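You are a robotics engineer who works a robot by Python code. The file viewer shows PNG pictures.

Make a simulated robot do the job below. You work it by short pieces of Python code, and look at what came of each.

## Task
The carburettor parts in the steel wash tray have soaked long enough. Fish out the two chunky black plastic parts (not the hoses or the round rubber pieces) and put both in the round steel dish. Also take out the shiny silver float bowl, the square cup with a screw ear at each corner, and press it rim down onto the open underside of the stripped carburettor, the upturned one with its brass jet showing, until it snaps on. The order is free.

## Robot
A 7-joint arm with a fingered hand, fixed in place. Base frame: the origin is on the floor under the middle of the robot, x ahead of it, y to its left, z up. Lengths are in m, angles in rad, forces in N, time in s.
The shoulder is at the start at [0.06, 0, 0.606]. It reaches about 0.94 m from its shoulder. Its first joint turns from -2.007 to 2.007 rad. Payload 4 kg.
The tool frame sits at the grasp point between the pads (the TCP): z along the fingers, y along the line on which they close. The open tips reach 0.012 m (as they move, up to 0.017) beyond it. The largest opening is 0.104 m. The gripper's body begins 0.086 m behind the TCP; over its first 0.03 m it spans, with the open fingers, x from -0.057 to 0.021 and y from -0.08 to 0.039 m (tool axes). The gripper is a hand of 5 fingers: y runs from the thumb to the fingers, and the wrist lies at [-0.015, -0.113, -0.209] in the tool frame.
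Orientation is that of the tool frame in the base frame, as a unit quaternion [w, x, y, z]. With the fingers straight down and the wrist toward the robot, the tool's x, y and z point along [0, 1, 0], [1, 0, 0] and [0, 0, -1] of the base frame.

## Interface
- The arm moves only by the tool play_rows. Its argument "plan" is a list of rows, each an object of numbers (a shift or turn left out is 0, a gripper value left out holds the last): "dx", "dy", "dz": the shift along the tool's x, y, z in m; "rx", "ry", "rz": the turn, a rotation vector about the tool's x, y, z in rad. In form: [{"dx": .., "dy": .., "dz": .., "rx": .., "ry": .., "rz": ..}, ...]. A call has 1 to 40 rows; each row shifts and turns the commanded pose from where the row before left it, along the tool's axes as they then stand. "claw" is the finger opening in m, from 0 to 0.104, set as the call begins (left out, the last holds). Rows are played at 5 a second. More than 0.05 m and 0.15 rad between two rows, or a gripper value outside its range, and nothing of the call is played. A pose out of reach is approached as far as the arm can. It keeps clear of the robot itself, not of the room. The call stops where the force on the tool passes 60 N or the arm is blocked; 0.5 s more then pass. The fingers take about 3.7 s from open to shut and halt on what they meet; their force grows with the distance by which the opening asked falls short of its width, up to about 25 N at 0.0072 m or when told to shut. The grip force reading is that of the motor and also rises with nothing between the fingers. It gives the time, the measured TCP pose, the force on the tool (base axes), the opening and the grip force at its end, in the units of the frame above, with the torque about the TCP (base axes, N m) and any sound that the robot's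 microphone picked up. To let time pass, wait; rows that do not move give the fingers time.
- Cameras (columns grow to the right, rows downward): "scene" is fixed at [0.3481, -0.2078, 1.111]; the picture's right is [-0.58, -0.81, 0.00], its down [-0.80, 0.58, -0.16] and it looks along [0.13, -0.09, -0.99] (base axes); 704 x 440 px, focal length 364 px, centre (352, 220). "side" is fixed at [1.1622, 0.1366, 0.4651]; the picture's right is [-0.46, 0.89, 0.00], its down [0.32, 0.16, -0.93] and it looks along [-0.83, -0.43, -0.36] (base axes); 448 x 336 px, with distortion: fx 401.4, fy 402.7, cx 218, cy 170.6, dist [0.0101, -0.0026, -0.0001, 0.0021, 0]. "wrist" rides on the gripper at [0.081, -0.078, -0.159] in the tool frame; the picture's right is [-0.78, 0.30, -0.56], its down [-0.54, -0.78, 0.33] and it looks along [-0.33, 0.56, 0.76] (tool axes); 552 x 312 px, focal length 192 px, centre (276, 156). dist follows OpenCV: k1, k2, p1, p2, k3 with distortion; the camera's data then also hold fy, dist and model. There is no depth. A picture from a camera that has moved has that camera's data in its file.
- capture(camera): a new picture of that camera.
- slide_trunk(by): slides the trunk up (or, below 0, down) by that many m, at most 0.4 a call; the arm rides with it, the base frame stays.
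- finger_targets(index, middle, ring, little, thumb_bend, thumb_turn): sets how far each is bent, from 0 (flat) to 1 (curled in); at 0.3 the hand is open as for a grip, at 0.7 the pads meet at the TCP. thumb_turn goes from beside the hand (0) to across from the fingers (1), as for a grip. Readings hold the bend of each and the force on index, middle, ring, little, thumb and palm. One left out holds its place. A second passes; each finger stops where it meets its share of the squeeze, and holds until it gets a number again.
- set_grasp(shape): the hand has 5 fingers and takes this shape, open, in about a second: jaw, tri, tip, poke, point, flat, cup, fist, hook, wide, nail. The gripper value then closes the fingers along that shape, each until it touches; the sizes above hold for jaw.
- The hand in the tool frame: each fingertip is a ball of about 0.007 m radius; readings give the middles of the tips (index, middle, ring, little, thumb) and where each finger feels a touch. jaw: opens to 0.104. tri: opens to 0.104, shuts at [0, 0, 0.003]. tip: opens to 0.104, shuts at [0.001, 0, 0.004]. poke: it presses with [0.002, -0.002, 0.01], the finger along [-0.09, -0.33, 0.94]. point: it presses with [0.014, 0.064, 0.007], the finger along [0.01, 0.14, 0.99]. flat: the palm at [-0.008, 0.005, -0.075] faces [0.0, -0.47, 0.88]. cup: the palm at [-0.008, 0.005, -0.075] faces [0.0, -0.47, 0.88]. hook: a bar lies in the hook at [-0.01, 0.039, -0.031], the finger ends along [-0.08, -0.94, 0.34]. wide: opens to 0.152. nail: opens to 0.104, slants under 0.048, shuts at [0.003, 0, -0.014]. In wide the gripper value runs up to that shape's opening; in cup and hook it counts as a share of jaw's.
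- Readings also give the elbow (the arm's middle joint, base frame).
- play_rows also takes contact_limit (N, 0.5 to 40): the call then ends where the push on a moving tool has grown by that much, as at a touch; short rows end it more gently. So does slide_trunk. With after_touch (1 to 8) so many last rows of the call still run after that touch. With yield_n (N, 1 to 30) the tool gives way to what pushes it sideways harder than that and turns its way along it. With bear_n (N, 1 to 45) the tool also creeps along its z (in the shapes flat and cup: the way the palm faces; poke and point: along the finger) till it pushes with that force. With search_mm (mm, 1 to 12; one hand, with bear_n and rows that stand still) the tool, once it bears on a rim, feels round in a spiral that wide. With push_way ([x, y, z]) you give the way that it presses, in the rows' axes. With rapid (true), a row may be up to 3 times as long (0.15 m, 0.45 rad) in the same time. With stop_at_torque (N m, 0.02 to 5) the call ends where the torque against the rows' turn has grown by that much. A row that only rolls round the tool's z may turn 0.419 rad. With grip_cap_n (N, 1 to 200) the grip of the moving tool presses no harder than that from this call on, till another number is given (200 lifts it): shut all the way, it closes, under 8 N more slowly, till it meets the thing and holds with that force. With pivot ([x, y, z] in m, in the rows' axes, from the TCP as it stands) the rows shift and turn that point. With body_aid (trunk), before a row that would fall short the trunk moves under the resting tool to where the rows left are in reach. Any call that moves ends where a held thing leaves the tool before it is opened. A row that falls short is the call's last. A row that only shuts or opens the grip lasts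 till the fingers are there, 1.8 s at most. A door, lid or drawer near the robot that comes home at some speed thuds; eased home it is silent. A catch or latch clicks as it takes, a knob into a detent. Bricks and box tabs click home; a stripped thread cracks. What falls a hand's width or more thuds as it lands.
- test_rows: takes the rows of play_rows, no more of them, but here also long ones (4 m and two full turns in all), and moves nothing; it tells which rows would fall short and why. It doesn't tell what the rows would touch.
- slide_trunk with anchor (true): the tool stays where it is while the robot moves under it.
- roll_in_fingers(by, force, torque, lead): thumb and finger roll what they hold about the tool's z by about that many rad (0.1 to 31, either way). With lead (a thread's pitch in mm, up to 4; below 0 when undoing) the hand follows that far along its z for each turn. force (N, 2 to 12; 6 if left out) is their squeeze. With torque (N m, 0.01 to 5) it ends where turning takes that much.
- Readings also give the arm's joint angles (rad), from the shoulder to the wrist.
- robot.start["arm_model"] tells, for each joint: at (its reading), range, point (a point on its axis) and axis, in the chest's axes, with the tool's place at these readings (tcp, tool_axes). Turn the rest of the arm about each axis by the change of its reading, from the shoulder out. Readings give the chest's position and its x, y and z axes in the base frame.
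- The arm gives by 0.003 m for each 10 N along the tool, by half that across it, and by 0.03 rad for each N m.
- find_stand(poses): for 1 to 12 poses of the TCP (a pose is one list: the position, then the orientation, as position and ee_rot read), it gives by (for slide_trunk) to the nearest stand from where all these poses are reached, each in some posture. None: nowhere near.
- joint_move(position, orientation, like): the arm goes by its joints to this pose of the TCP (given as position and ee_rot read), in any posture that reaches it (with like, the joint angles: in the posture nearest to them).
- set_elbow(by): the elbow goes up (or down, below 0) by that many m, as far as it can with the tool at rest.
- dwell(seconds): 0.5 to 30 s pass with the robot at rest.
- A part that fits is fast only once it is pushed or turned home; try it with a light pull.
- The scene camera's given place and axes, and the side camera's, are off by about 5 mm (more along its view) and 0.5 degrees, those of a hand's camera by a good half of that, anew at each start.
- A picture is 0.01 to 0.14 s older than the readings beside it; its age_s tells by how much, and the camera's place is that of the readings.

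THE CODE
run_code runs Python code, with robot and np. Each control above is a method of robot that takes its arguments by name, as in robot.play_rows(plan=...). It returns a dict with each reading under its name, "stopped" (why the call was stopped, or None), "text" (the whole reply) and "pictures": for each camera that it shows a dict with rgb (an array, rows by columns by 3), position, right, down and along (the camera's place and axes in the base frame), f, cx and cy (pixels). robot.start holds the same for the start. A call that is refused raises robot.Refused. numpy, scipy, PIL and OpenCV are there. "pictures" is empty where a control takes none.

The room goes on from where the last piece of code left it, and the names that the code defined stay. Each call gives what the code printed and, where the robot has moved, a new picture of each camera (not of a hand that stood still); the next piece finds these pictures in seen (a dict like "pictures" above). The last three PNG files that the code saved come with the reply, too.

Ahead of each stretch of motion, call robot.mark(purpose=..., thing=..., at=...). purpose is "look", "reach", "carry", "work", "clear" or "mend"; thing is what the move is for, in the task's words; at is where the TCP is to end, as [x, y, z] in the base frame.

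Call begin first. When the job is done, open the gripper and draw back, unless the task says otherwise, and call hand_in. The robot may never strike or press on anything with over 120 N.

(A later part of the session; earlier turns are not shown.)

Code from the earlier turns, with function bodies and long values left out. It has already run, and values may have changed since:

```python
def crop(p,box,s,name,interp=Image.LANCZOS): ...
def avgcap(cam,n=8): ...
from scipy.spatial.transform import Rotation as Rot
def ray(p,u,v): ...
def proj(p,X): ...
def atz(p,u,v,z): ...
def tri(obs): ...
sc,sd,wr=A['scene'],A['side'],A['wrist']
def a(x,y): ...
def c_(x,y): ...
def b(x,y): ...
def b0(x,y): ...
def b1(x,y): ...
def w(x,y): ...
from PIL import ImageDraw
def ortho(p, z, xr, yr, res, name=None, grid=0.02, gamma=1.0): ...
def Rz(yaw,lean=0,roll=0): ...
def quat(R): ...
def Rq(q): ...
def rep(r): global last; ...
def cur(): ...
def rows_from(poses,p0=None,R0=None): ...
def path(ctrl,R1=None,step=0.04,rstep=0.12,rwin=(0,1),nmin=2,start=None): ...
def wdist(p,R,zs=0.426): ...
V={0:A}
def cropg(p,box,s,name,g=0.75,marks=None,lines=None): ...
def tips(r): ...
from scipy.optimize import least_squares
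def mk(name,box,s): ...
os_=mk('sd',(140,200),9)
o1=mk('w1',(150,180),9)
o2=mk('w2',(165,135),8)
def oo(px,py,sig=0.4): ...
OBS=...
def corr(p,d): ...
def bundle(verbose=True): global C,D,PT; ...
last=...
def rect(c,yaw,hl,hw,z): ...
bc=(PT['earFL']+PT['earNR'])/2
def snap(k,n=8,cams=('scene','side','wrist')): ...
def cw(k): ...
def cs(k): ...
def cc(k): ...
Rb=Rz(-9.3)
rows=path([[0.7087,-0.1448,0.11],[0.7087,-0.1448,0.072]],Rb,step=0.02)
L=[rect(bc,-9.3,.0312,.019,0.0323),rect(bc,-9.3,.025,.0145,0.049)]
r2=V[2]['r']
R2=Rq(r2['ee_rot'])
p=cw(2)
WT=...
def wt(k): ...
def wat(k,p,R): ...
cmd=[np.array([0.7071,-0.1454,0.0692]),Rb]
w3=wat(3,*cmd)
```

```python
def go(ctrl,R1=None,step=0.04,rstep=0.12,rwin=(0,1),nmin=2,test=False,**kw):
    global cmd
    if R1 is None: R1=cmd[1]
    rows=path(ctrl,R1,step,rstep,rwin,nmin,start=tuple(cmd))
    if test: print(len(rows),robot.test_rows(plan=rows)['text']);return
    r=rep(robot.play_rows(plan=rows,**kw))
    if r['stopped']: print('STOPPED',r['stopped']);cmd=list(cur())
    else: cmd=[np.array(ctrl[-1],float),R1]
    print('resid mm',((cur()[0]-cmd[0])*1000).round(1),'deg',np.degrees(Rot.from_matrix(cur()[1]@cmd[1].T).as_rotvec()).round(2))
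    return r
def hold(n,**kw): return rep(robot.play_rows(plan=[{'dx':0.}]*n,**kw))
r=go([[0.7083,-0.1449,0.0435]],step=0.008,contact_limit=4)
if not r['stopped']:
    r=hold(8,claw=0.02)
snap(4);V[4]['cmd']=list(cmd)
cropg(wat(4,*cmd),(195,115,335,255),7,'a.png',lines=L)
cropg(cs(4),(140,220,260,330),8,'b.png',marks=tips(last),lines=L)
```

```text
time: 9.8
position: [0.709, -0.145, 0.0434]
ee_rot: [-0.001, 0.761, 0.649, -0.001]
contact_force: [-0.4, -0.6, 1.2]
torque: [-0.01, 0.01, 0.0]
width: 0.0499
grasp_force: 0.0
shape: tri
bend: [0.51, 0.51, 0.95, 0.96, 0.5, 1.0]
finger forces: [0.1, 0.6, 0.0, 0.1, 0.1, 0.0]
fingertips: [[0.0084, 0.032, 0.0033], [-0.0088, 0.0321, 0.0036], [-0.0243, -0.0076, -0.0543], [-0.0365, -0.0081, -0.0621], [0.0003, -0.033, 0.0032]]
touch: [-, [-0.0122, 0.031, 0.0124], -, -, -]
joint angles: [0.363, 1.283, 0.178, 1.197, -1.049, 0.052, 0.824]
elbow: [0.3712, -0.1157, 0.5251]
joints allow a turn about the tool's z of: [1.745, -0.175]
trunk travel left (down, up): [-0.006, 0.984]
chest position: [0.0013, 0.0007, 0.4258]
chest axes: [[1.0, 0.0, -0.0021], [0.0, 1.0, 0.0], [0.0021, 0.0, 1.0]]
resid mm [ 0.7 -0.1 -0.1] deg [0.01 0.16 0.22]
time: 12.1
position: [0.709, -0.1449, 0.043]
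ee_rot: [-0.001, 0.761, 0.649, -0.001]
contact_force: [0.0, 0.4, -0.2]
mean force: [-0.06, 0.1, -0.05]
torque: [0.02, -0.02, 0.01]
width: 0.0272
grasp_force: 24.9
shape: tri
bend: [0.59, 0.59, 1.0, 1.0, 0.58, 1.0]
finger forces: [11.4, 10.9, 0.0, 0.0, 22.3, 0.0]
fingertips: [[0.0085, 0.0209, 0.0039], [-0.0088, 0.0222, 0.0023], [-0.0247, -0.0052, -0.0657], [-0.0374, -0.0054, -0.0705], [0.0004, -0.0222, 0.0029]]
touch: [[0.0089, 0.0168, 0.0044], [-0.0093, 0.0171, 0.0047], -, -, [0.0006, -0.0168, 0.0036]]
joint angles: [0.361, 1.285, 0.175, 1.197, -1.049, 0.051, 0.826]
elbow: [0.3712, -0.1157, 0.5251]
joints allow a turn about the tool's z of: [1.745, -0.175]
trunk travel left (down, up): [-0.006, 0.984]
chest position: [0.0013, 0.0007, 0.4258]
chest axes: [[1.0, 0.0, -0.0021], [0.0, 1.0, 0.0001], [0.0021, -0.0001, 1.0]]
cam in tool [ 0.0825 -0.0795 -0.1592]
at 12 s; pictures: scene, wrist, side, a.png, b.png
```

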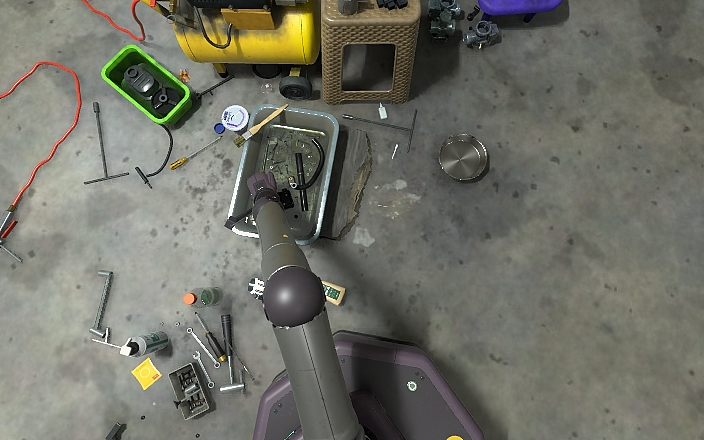

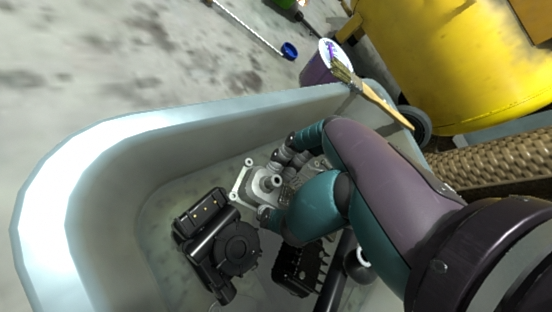

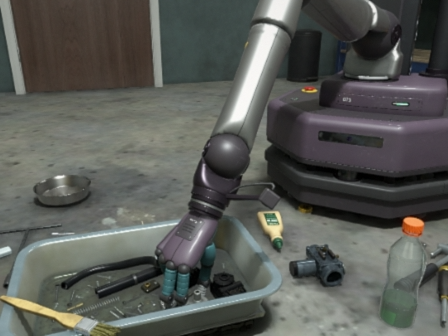

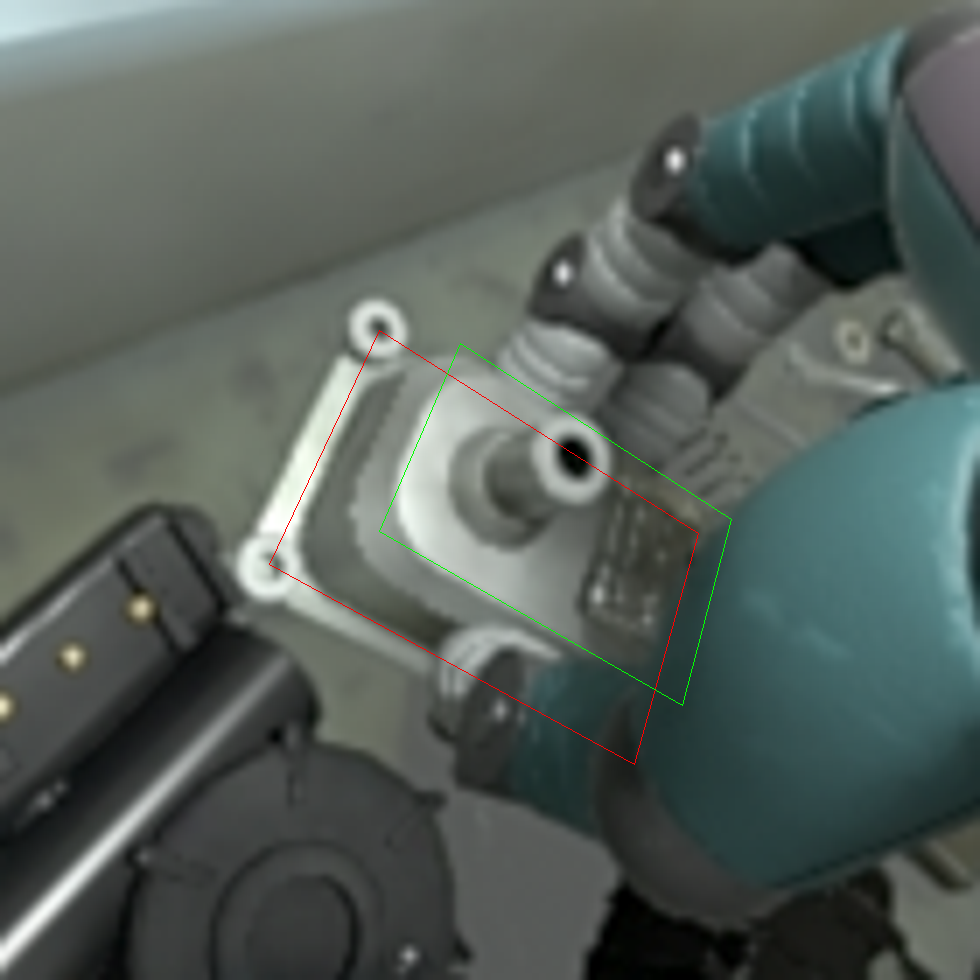

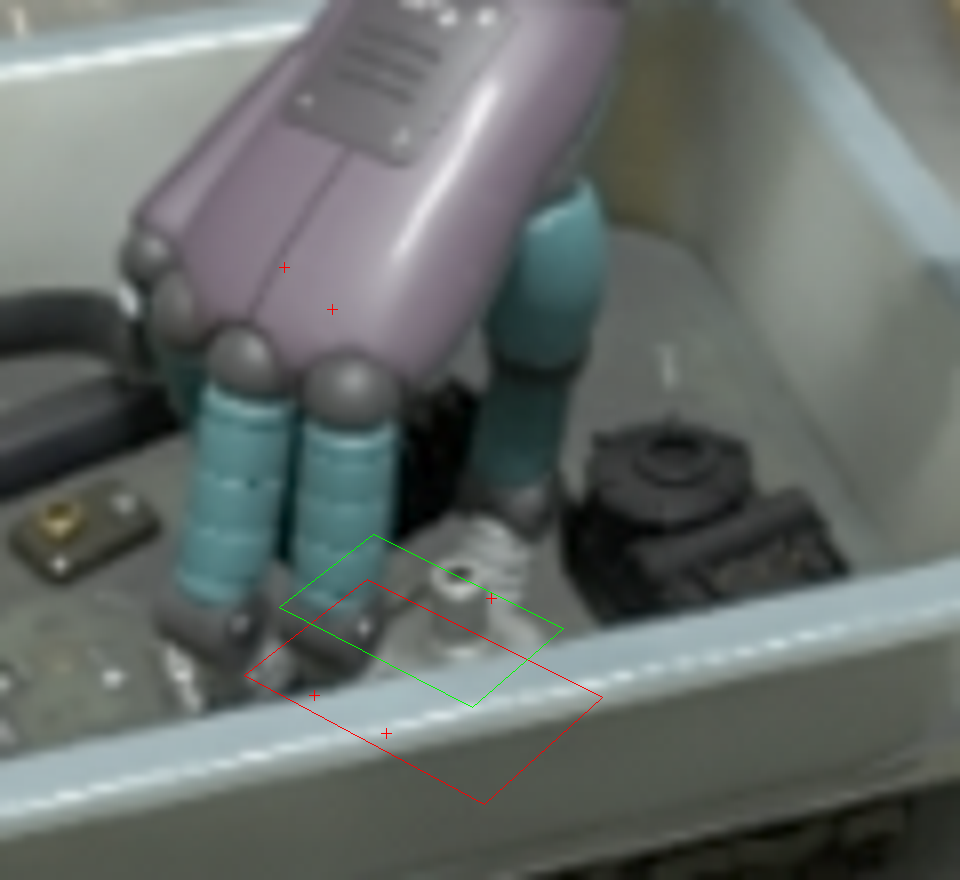

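```python
def oo2(px,py):
    return proj(sc,[0.56-py*0.0002,0.10-px*0.0002,0.045])[0]
E=np.array([atz(C['sc'],*oo2(*q),0.042) for q in [(412,258),(253,380),(447,627),(597,508)]]);print(E.round(4),E.mean(0))
print('bottle cap',tri([(C['sc'],189.5,297.5),(C['sd'],413,221)]))
Rc=Rz(-52.6);cc0=E.mean(0)
ctrl=[[0.7083,-0.1449,0.17],[0.70,-0.14,0.19],[cc0[0],cc0[1],0.20],[cc0[0],cc0[1],0.115]]
go(ctrl,Rc,rwin=(0.15,0.95),step=0.035,test=True);print(path.ps.round(3))
print('cam',np.array(ctrl[-1])+Rc@[0.081,-0.078,-0.159])
```

```text
[[ 0.511   0.0118  0.042 ]
 [ 0.4863  0.0436  0.042 ]
 [ 0.4367  0.0045  0.042 ]
 [ 0.4607 -0.0256  0.042 ]] [0.4736664  0.00856289 0.042     ]
bottle cap (array([0.5488, 0.146 , 0.1803]), [array([-0.5,  0.4]), array([-1.1,  0.2])])
14 every row is in reach
fingertips at the last pose, as now bent (base frame): [[0.494, -0.002, 0.111], [0.48, -0.013, 0.112], [0.451, -0.001, 0.18], [0.441, -0.008, 0.185], [0.461, 0.027, 0.112]]
[[ 0.708 -0.145  0.054]
 [ 0.708 -0.145  0.074]
 [ 0.705 -0.143  0.103]
 [ 0.695 -0.136  0.135]
 [ 0.673 -0.122  0.158]
 [ 0.646 -0.105  0.17 ]
 [ 0.618 -0.086  0.176]
 [ 0.589 -0.067  0.177]
 [ 0.56  -0.048  0.175]
 [ 0.532 -0.03   0.169]
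 [ 0.505 -0.012  0.158]
 [ 0.484  0.002  0.142]
 [ 0.475  0.008  0.125]
 [ 0.474  0.009  0.115]]
cam [0.49063867 0.11972467 0.274     ]
at 12 s; pictures: scene, wrist, side
```

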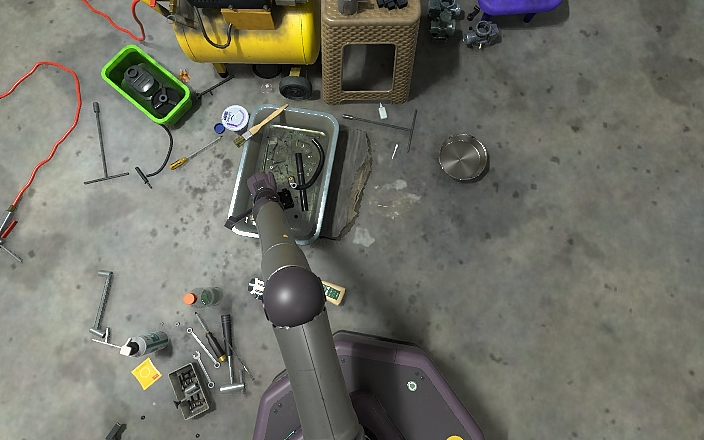

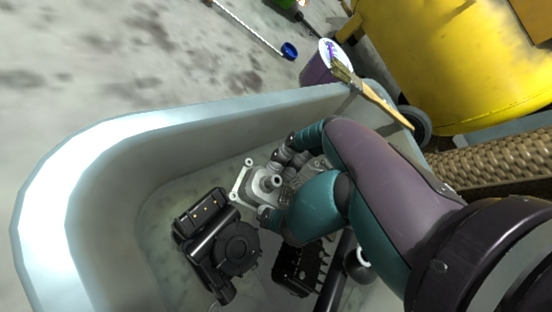

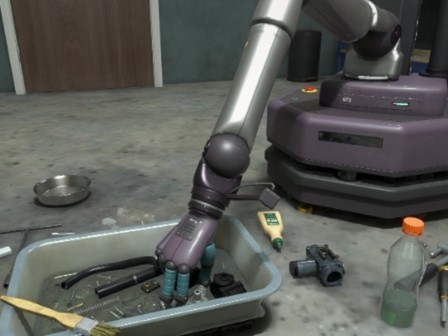

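```python
robot.mark(purpose="carry",thing="silver float bowl",at=[float(cc0[0]),float(cc0[1]),0.057])
r=go(ctrl,Rc,rwin=(0.15,0.95),step=0.035)
snap(5,10);V[5]['cmd']=list(cmd)
cropg(wat(5,*cmd),(175,135,315,295),7,'a.png',lines=[rect(cc0,-52.6,.0312,.019,0.042)])
cropg(cs(5),(275,170,375,300),8,'b.png',marks=tips(last),lines=[rect(cc0,-52.6,.0312,.019,0.042),rect(cmd[0],-52.6,.0312,.019,cmd[0][2]-0.0112)])
```

```text
time: 15.4
position: [0.4748, 0.008, 0.1163]
ee_rot: [0.004, 0.947, 0.321, -0.003]
contact_force: [1.2, 0.0, -0.5]
torque: [0.01, -0.01, -0.02]
width: 0.0272
grasp_force: 24.6
shape: tri
bend: [0.59, 0.59, 1.0, 1.0, 0.58, 1.0]
finger forces: [11.3, 10.8, 0.0, 0.1, 22.4, 0.0]
fingertips: [[0.0085, 0.0209, 0.0039], [-0.0088, 0.0222, 0.0023], [-0.0247, -0.0052, -0.0657], [-0.0374, -0.0054, -0.0705], [0.0004, -0.0222, 0.0029]]
touch: [[0.0089, 0.0169, 0.0045], [-0.0086, 0.017, 0.0045], -, -, [0.0, -0.0172, 0.0033]]
joint angles: [-0.887, 1.016, -0.707, 2.061, -0.602, 0.103, 2.007]
elbow: [0.2459, 0.2292, 0.6109]
joints allow a turn about the tool's z of: [2.793, -4.712]
trunk travel left (down, up): [-0.006, 0.984]
chest position: [0.0005, 0.0003, 0.4259]
chest axes: [[1.0, 0.0, -0.0013], [0.0, 1.0, -0.0014], [0.0013, 0.0014, 1.0]]
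resid mm [ 1.1 -0.6  1.3] deg [-0.54  0.18  0.05]
cam in tool [ 0.0822 -0.0799 -0.1596]
at 15 s; pictures: scene, wrist, side, a.png, b.png
```

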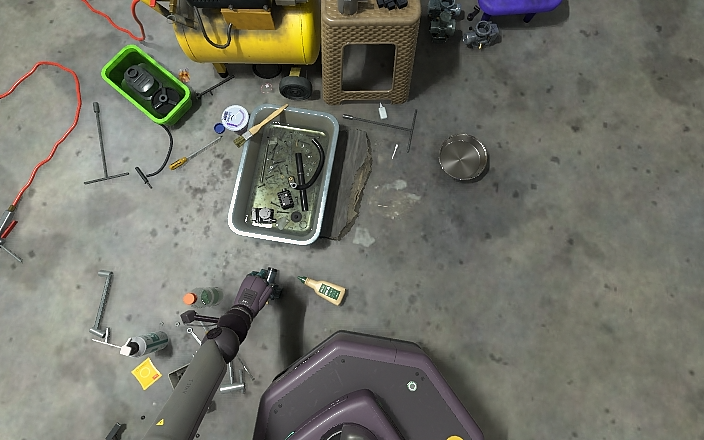

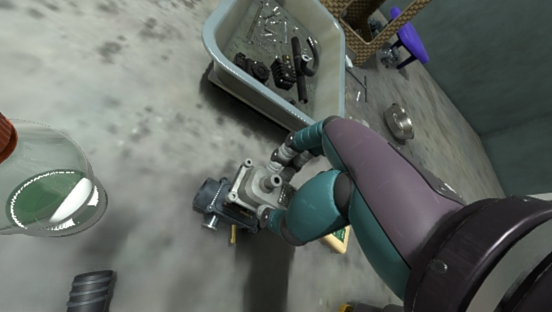

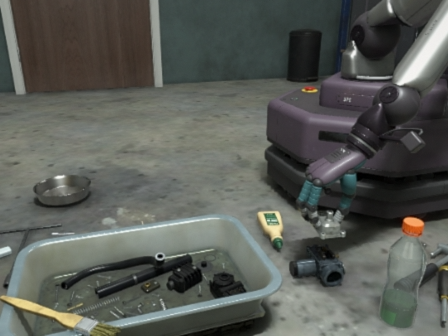

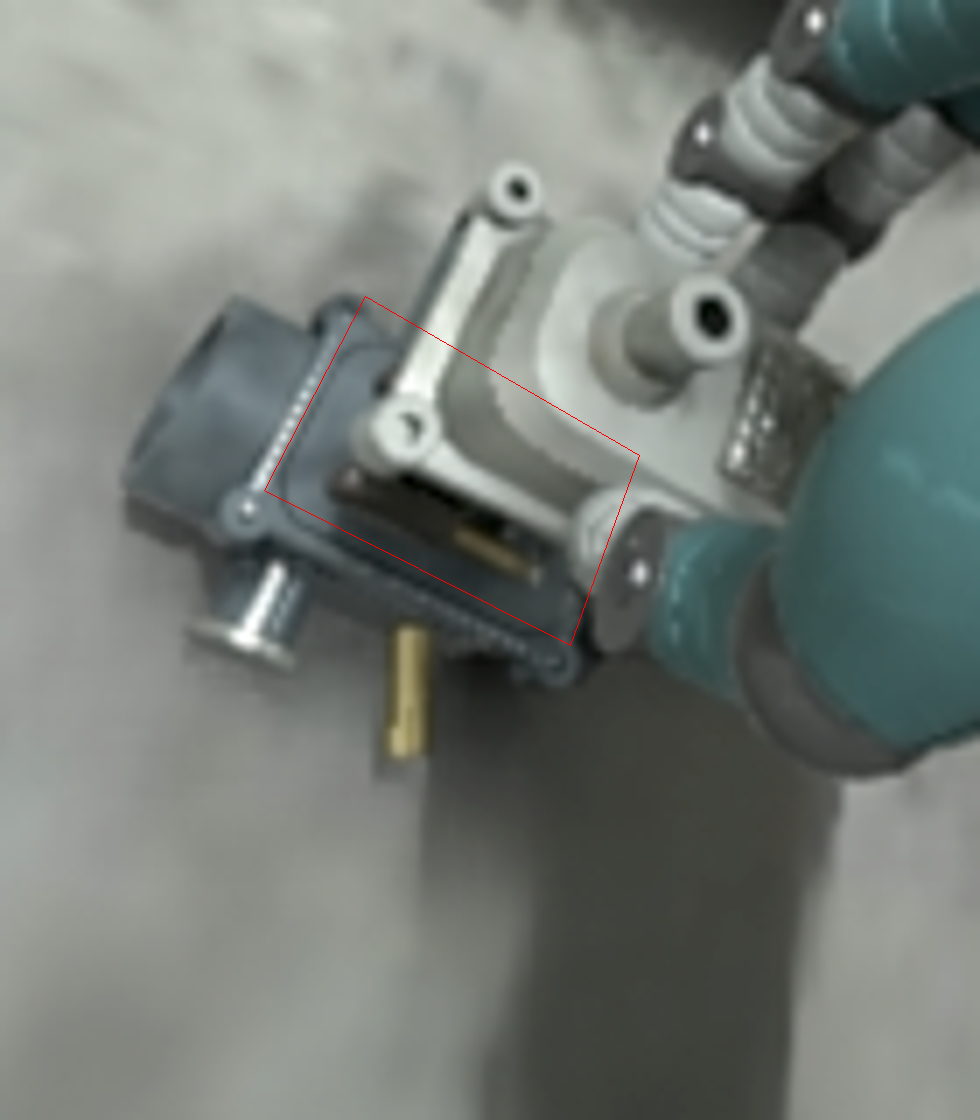

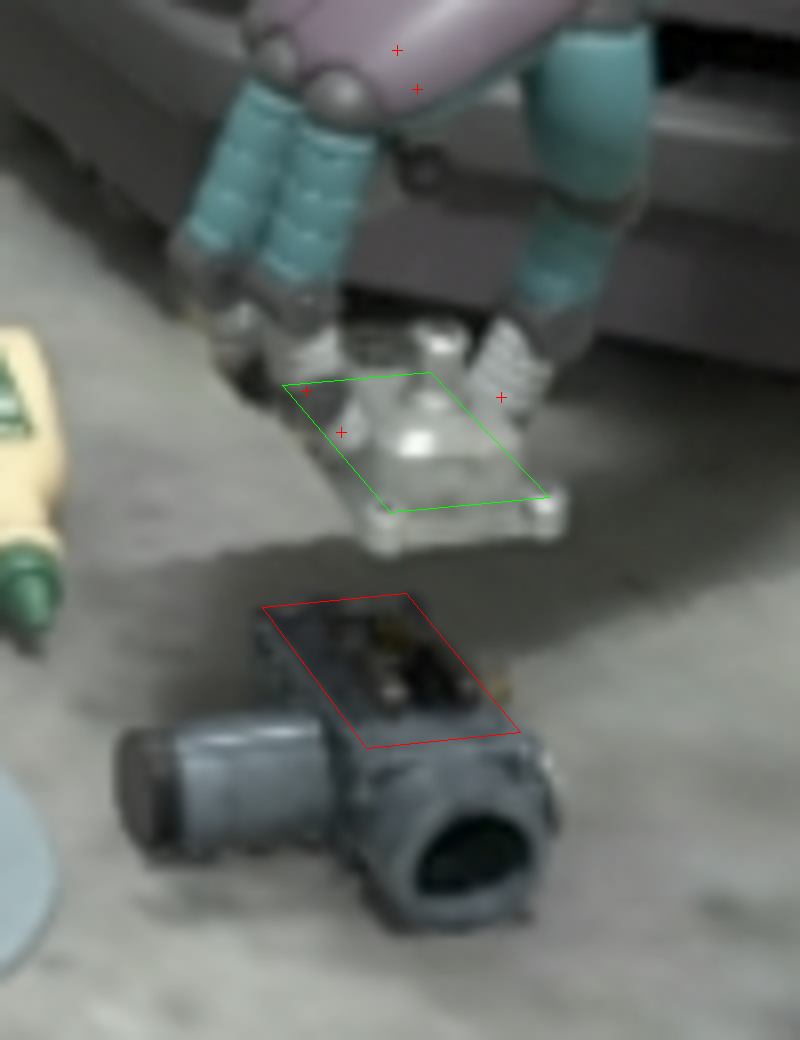

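```python
o5=lambda x,y:np.array([175+x/7,135+y/7])
# order of rect(): FL, FR, NR, NL
Rm=Rq(last['ee_rot']);pm=(cur()[0]+cmd[0])/2
for nm,cam in [('cmd',wat(5,*cmd)),('meas',wat(5,pm,Rm)),('given',cw(5))]:
    ob_={0:o5(343,316),3:o5(247,509),2:o5(553,662)}
    def f(x):
        q=proj(cam,rect(x[:2],x[3],.0312,.019,x[2]));return np.ravel([q[i]-ob_[i] for i in ob_])
    so=least_squares(f,[.474,.009,.04,-52.6],x_scale=[.001,.001,.001,1]);print(nm,so.x.round(4),so.fun.round(2))
    for z in (0.036,0.038,0.04,0.042):
        so=least_squares(lambda x:f([x[0],x[1],z,x[2]]),[.474,.009,-52.6],x_scale=[.001,.001,1]);print('  ',z,so.x.round(4),so.fun.round(2))
    print(' tri NL',tri([(cam,*ob_[3]),(cs(5),275+526/8,170+744/8)]),'NR',tri([(cam,*ob_[2]),(C['sd'],275+612/12,230+185/12)]))
for z in (0.0102,0.0112,0.0122):
    FL=atz(WT,*o5(517,190),z);NL=atz(WT,*o5(406,427),z);print(z,FL.round(4),NL.round(4),np.linalg.norm(FL-NL).round(4),atz(WT,*o5(712,317),z-0.0326).round(4))
cropg(sd,(295,238,350,292),18,'a.png',g=0.6,lines=[])
cropg(cs(5),(300,205,355,250),18,'b.png',g=0.9)
cropg(C['w0'],(70,25,145,90),14,'c.png',g=0.7,lines=[rect(cc0,-52.6,.0312,.019,0.039)])
```

```text
cmd [ 4.72300e-01  1.12000e-02  3.75000e-02 -5.20957e+01] [ 0.39 -0.07 -0.29  0.25 -0.07 -0.21]
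   0.036 [ 4.72200e-01  1.06000e-02 -5.21206e+01] [ 0.41  0.1  -0.18  0.24 -0.25 -0.34]
   0.038 [ 4.72300e-01  1.14000e-02 -5.20882e+01] [ 0.38 -0.12 -0.32  0.26 -0.01 -0.17]
   0.04 [ 4.72400e-01  1.21000e-02 -5.20551e+01] [ 0.35 -0.34 -0.47  0.28  0.23 -0.  ]
   0.042 [ 4.72500e-01  1.29000e-02 -5.20211e+01] [ 0.32 -0.57 -0.62  0.3   0.48  0.17]
 tri NL (array([0.4853, 0.0444, 0.0381]), [array([ 0.5, -0.2]), array([0.3, 0.2])]) NR (array([0.4355, 0.0059, 0.0377]), [array([ 0.8, -0.3]), array([0.5, 0.4])])
meas [ 4.72600e-01  1.03000e-02  3.85000e-02 -5.19654e+01] [ 0.36 -0.1  -0.25  0.27 -0.09 -0.19]
   0.036 [ 4.72500e-01  9.40000e-03 -5.20064e+01] [ 0.4   0.17 -0.07  0.24 -0.38 -0.4 ]
   0.038 [ 4.72600e-01  1.01000e-02 -5.19731e+01] [ 0.37 -0.05 -0.22  0.26 -0.14 -0.23]
   0.04 [ 4.7270e-01  1.0900e-02 -5.1939e+01] [ 0.34 -0.27 -0.36  0.29  0.1  -0.06]
   0.042 [ 4.72900e-01  1.17000e-02 -5.19041e+01] [ 0.31 -0.5  -0.51  0.31  0.35  0.11]
 tri NL (array([0.4856, 0.044 , 0.0384]), [array([ 0.1, -0. ]), array([0.1, 0. ])]) NR (array([0.4359, 0.0054, 0.0383]), [array([ 0.4, -0.1]), array([0.2, 0.2])])
given [ 4.72100e-01  1.12000e-02  4.04000e-02 -5.19723e+01] [ 0.35 -0.1  -0.25  0.26 -0.08 -0.19]
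   0.036 [ 4.71800e-01  9.50000e-03 -5.20458e+01] [ 0.41  0.39  0.07  0.22 -0.61 -0.55]
   0.038 [ 4.72000e-01  1.03000e-02 -5.20131e+01] [ 0.39  0.17 -0.07  0.24 -0.38 -0.39]
   0.04 [ 4.72100e-01  1.11000e-02 -5.19796e+01] [ 0.36 -0.05 -0.21  0.26 -0.14 -0.23]
   0.042 [ 4.72200e-01  1.19000e-02 -5.19454e+01] [ 0.33 -0.27 -0.36  0.28  0.11 -0.06]
 tri NL (array([0.485, 0.044, 0.038]), [array([ 0.2, -0.1]), array([0.1, 0.1])]) NR (array([0.4348, 0.0052, 0.0376]), [array([ 0.3, -0.1]), array([0.2, 0.1])])
0.0102 [0.032  0.0186 0.0102] [ 0.0318 -0.0196  0.0102] 0.0382 [ 0.012  -0.0003 -0.0224]
0.0112 [0.0317 0.0192 0.0112] [ 0.0316 -0.0192  0.0112] 0.0384 [ 0.0115  0.0003 -0.0214]
0.0122 [0.0314 0.0198 0.0122] [ 0.0313 -0.0189  0.0122] 0.0386 [ 0.011   0.0009 -0.0204]
at 15 s; pictures: a.png, b.png, c.png
```

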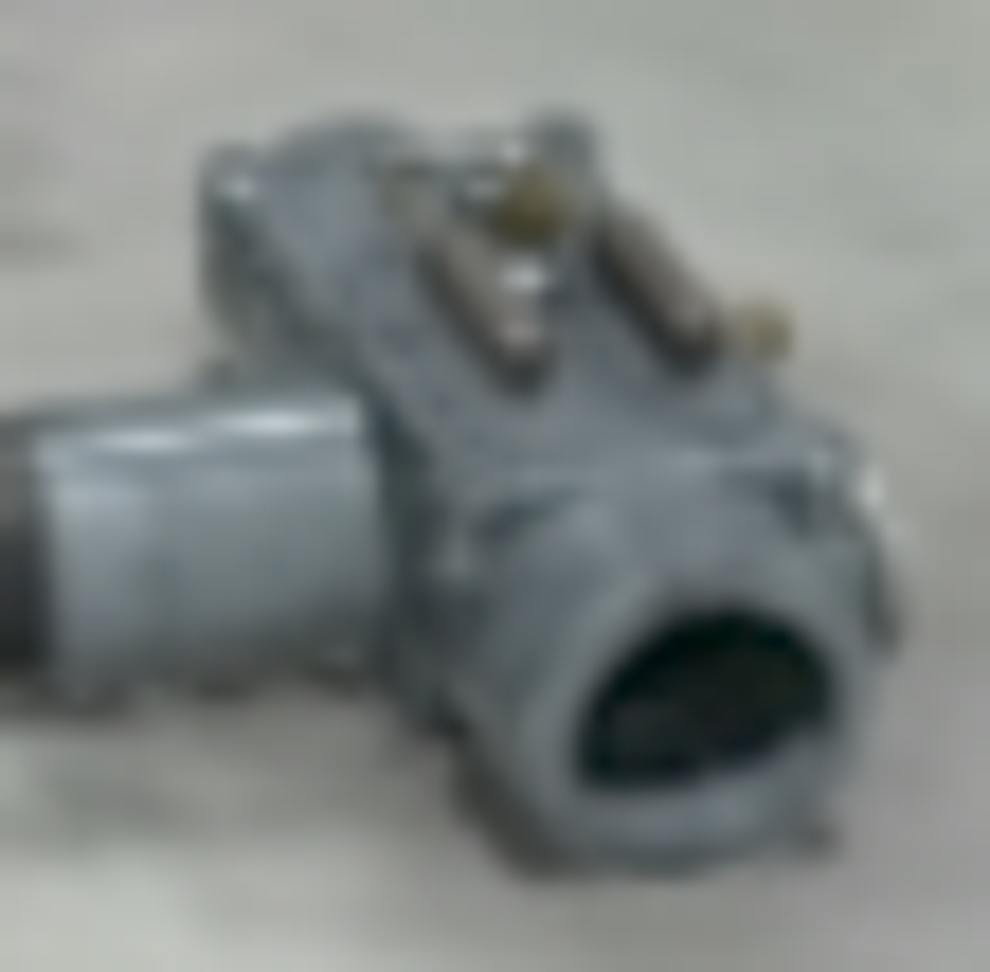

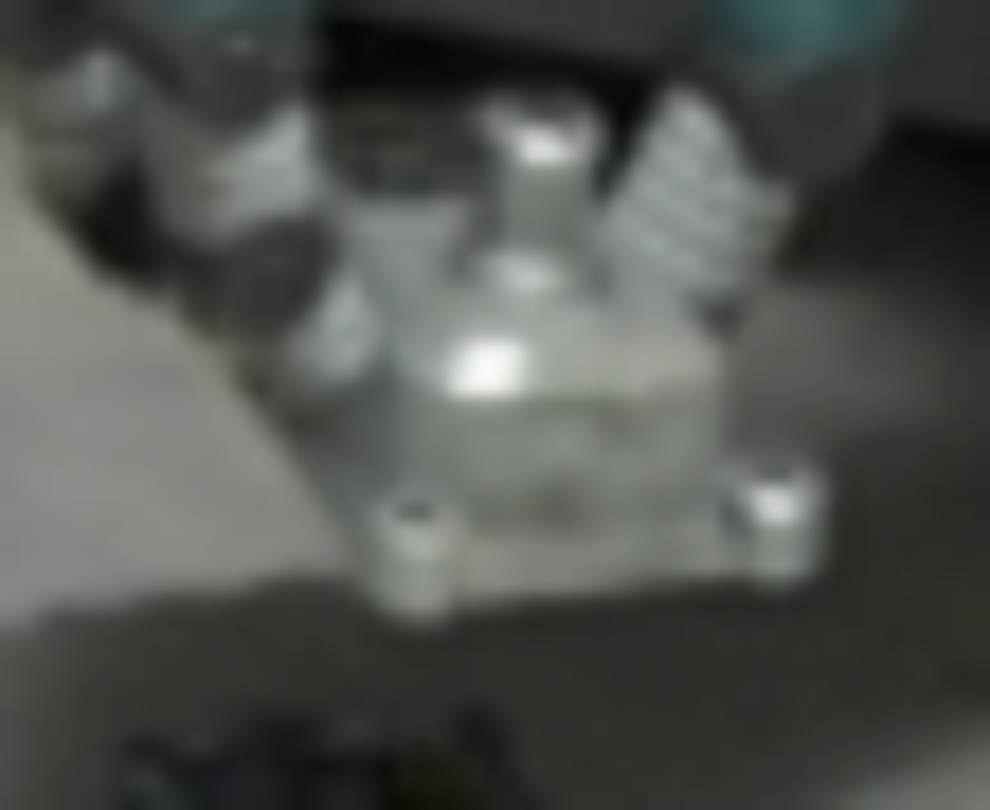

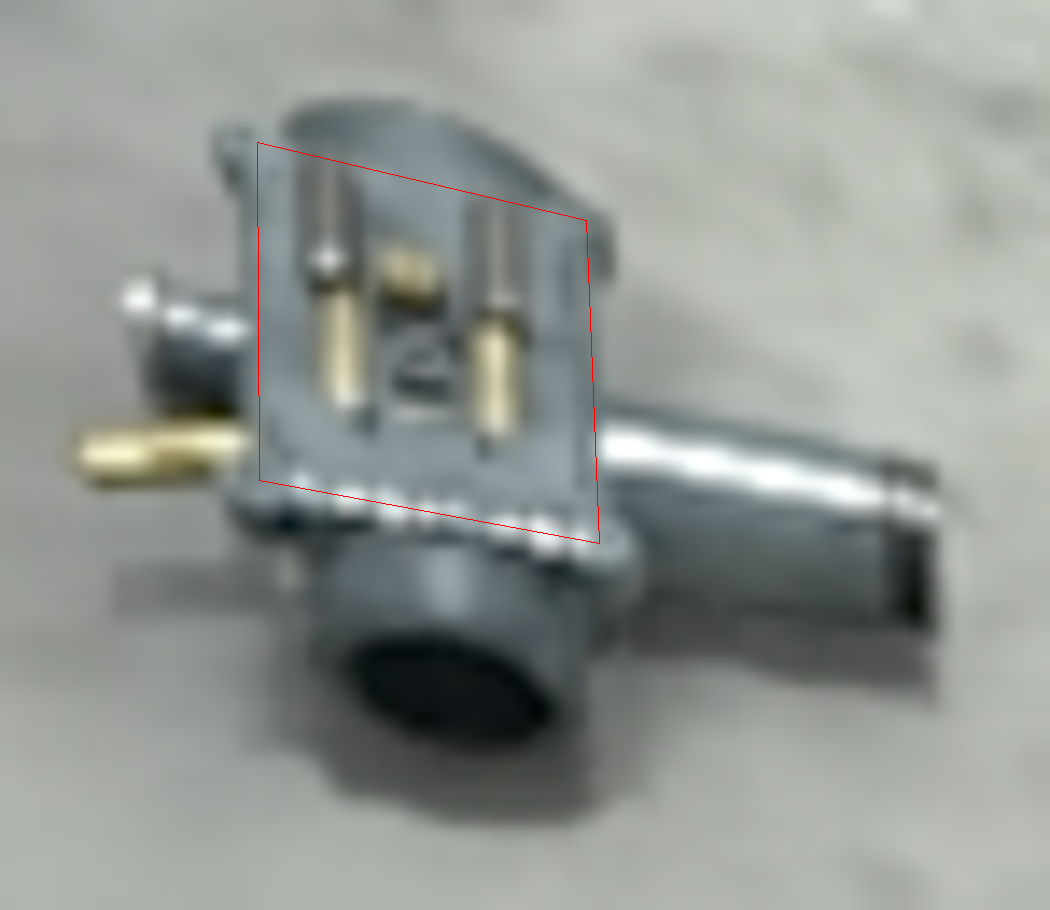

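```python
Rc=Rz(-52.0);cc1=np.array([0.4724,0.0108,0.038])
tgt=cc1-Rc@[0.0004,0,0]
r=go([[tgt[0],tgt[1],0.095],[tgt[0],tgt[1],0.075]],Rc,step=0.014)
snap(6,10);V[6]['cmd']=list(cmd)
cropg(wat(6,*cmd),(195,145,295,255),10,'a.png',lines=[rect(cc1,-52,.0312,.019,0.038)])
cropg(cs(6),(290,215,355,295),13,'b.png',lines=[rect(cc1,-52,.0312,.019,0.038),rect(cc1,-52,.0312,.019,cmd[0][2]-0.0112)])
```

```text
time: 16.6
position: [0.4717, 0.011, 0.0751]
ee_rot: [0.003, 0.946, 0.325, -0.001]
contact_force: [-0.2, 0.1, -0.3]
torque: [-0.01, 0.01, -0.01]
width: 0.0272
grasp_force: 25.0
shape: tri
bend: [0.59, 0.59, 1.0, 1.0, 0.58, 1.0]
finger forces: [11.3, 11.0, 0.0, 0.1, 22.3, 0.0]
fingertips: [[0.0085, 0.0209, 0.0039], [-0.0088, 0.0222, 0.0023], [-0.0247, -0.0052, -0.0657], [-0.0374, -0.0054, -0.0705], [0.0004, -0.0222, 0.0029]]
touch: [[0.0093, 0.0172, 0.0041], [-0.0089, 0.0168, 0.0034], -, -, [0.0003, -0.0171, 0.0027]]
joint angles: [-0.909, 1.168, -0.707, 2.025, -0.543, 0.012, 2.051]
elbow: [0.2593, 0.2536, 0.5632]
joints allow a turn about the tool's z of: [2.793, -4.189]
trunk travel left (down, up): [-0.006, 0.984]
chest position: [0.0005, 0.0003, 0.4259]
chest axes: [[1.0, 0.0, -0.0014], [0.0, 1.0, -0.0015], [0.0014, 0.0015, 1.0]]
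resid mm [-0.4  0.4  0.1] deg [-0.36 -0.   -0.08]
cam in tool [ 0.0837 -0.0779 -0.1593]
at 17 s; pictures: scene, wrist, side, a.png, b.png
```

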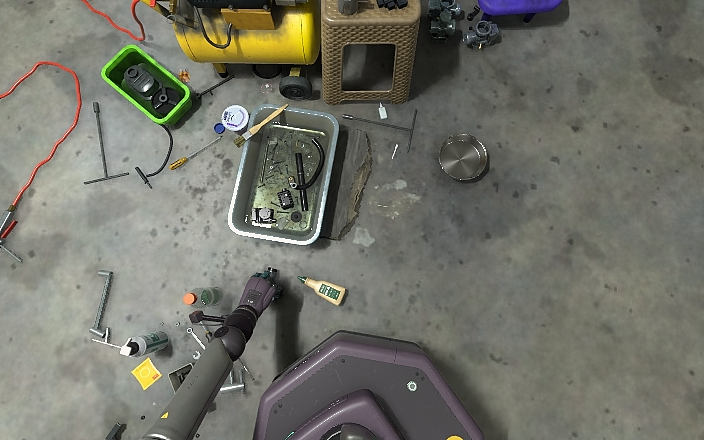

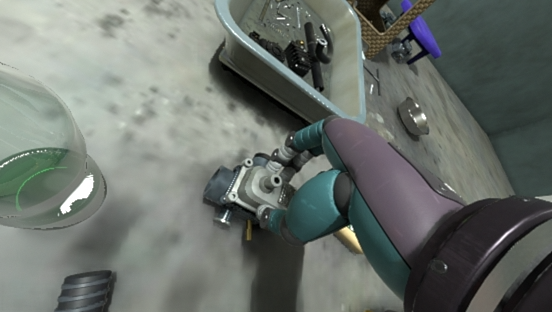

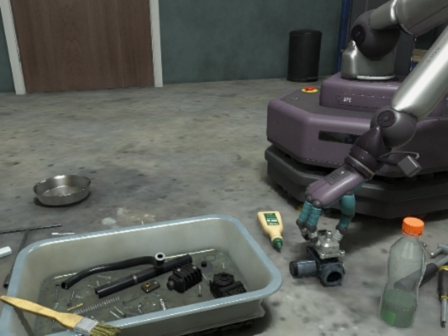

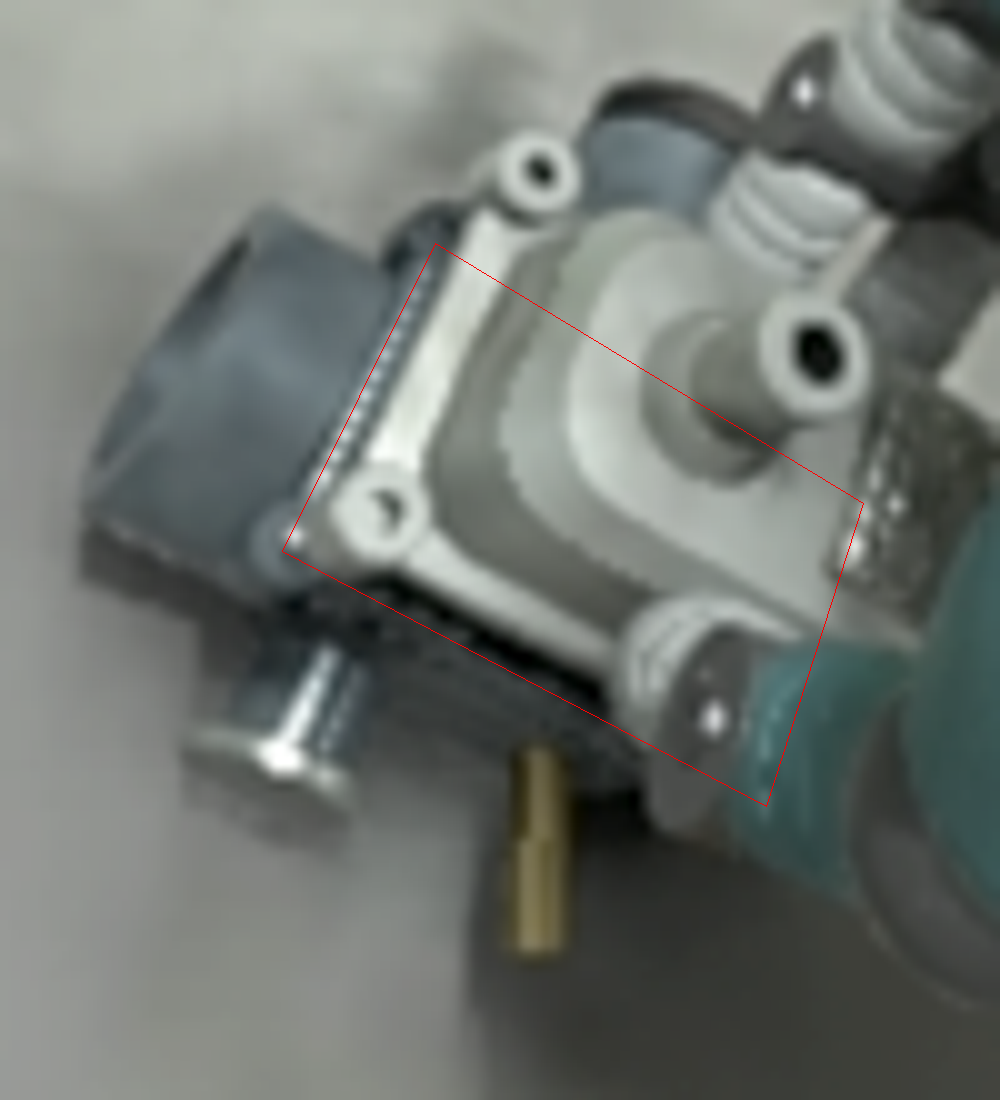

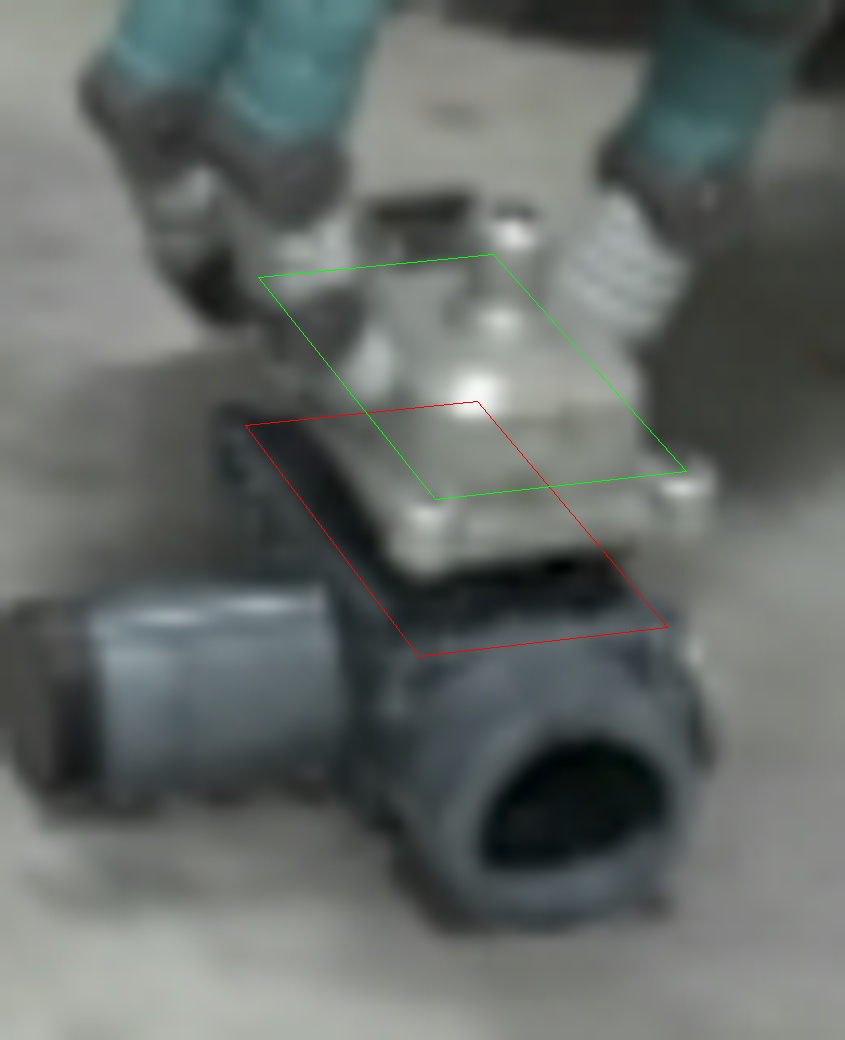

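```python
t2=cmd[0]+Rc@[0,0.0004,0]
r=go([[t2[0],t2[1],0.054]],step=0.003,contact_limit=4)
snap(7,10);V[7]['cmd']=list(cmd)
cropg(wat(7,*cmd),(195,145,295,255),10,'a.png',lines=[rect(cc1,-52,.0312,.019,0.038)])
cropg(cs(7),(290,215,355,295),13,'b.png',lines=[rect(cc1,-52,.0312,.019,0.038)])
```

```text
time: 18.8
position: [0.4728, 0.0097, 0.0592]
ee_rot: [0.001, 0.946, 0.325, -0.001]
contact_force: [0.0, -1.8, 0.4]
torque: [0.01, 0.02, 0.0]
width: 0.0272
grasp_force: 24.8
shape: tri
bend: [0.59, 0.59, 1.0, 1.0, 0.58, 1.0]
finger forces: [11.6, 11.1, 0.0, 0.0, 22.3, 0.0]
fingertips: [[0.0085, 0.0209, 0.0039], [-0.0088, 0.0222, 0.0023], [-0.0247, -0.0052, -0.0657], [-0.0374, -0.0054, -0.0705], [0.0004, -0.0222, 0.0029]]
touch: [[0.0097, 0.0165, 0.005], [-0.0092, 0.0171, 0.0034], -, -, [0.0005, -0.0172, 0.0033]]
joint angles: [-0.909, 1.218, -0.702, 2.004, -0.517, -0.007, 2.059]
elbow: [0.2608, 0.2587, 0.5469]
joints allow a turn about the tool's z of: [2.793, -2.094]
trunk travel left (down, up): [-0.006, 0.984]
chest position: [0.0004, 0.0003, 0.4258]
chest axes: [[1.0, 0.0, -0.0013], [0.0, 1.0, -0.0015], [0.0013, 0.0015, 1.0]]
heard: snap
stopped in row 9: the force on the tool changed by as much as was asked; the commanded pose now lies on the row's line, as far along as the tool got
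STOPPED stopped in row 9: the force on the tool changed by as much as was asked; the commanded pose now lies on the row's line, as far along as the tool got
resid mm [0. 0. 0.] deg [0. 0. 0.]
cam in tool [ 0.0809 -0.0789 -0.159 ]
at 19 s; pictures: scene, wrist, side, a.png, b.png
```

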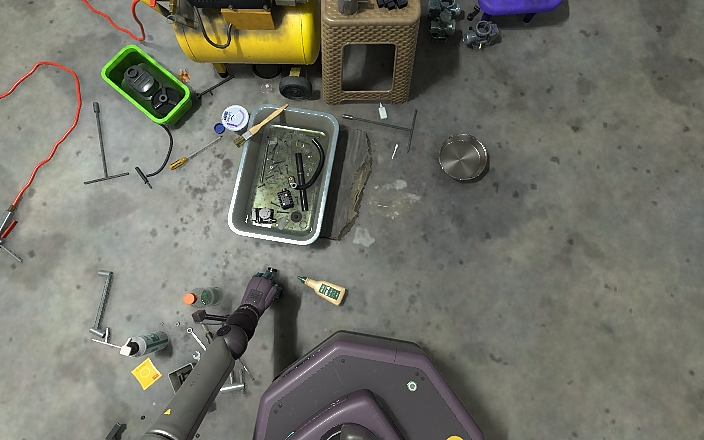

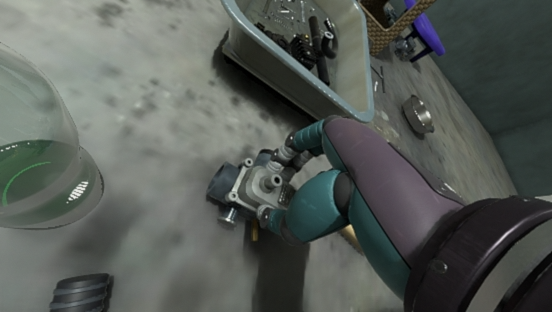

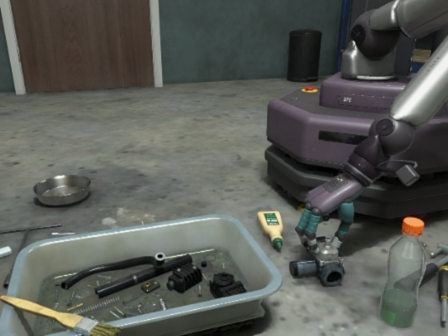

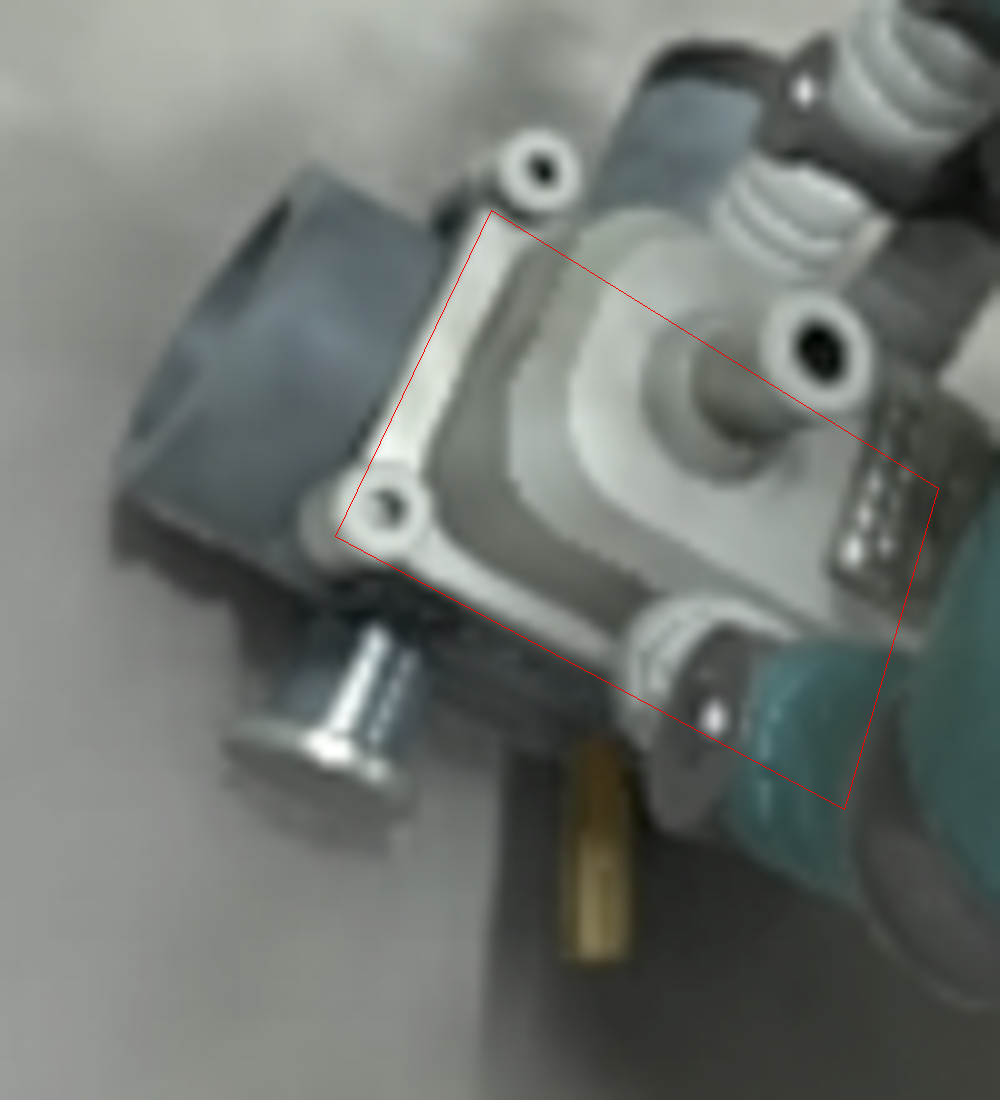

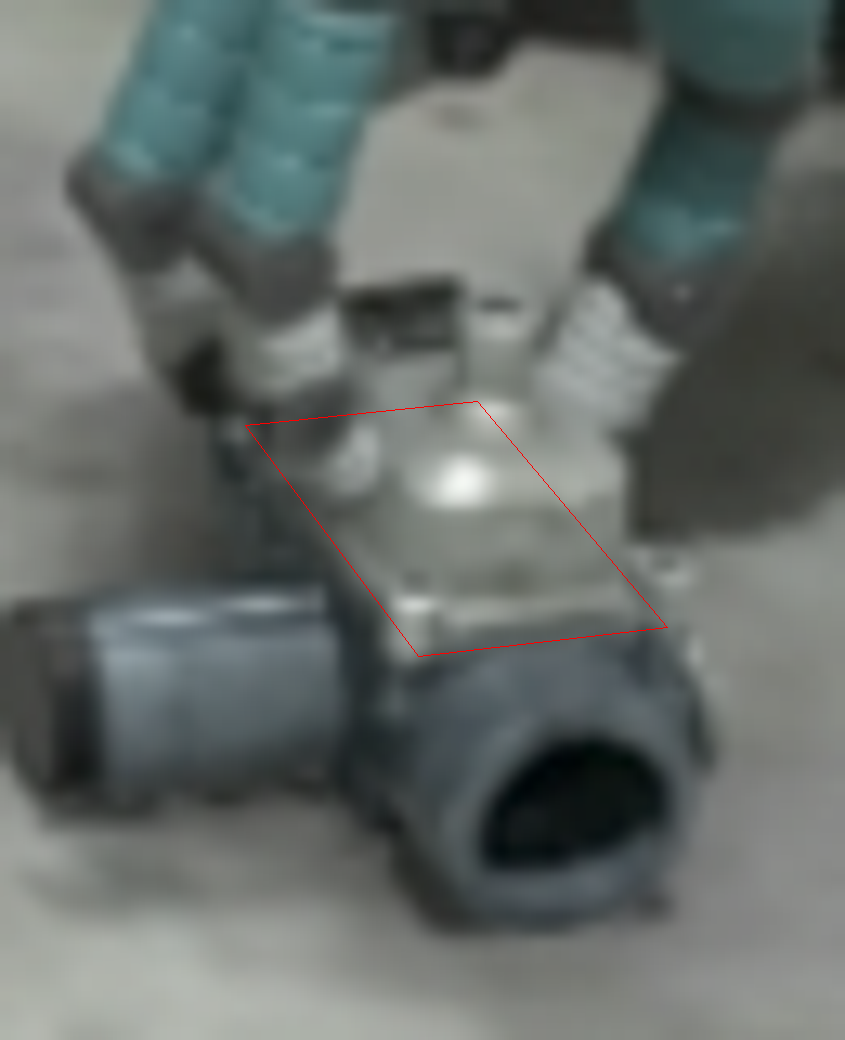

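```python
robot.mark(purpose="work",thing="silver float bowl on the stripped carburettor",at=[0.4724,0.0103,0.058])
r=hold(6,bear_n=12)
snap(8,6)
cropg(cs(8),(290,215,355,295),13,'a.png',lines=[rect(cc1,-52,.0312,.019,0.038)])
cropg(wt(8),(195,145,295,255),10,'b.png')
```

```text
time: 20.1
position: [0.4725, 0.0094, 0.0592]
ee_rot: [0.002, 0.946, 0.324, 0.0]
contact_force: [0.0, -0.8, 10.5]
mean force: [-1.88, -0.46, 9.44]
torque: [0.0, 0.04, -0.08]
width: 0.0275
grasp_force: 24.8
shape: tri
bend: [0.59, 0.59, 1.0, 1.0, 0.58, 1.0]
finger forces: [13.6, 11.8, 0.0, 0.1, 25.1, 0.0]
fingertips: [[0.0085, 0.0209, 0.0039], [-0.0091, 0.0213, 0.004], [-0.0247, -0.0052, -0.0657], [-0.0374, -0.0054, -0.0705], [0.0004, -0.0222, 0.0029]]
touch: [[0.009, 0.0166, 0.0036], [-0.0086, 0.0171, 0.0043], -, -, [0.0005, -0.0164, 0.0032]]
joint angles: [-0.909, 1.22, -0.702, 2.002, -0.513, -0.005, 2.059]
elbow: [0.2602, 0.258, 0.5482]
joints allow a turn about the tool's z of: [2.793, -1.92]
trunk travel left (down, up): [-0.006, 0.984]
chest position: [0.0002, 0.0003, 0.4259]
chest axes: [[1.0, 0.0, -0.0007], [0.0, 1.0, -0.0015], [0.0007, 0.0015, 1.0]]
cam in tool [ 0.0829 -0.0794 -0.1583]
at 20 s; pictures: scene, wrist, side, a.png, b.png
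```

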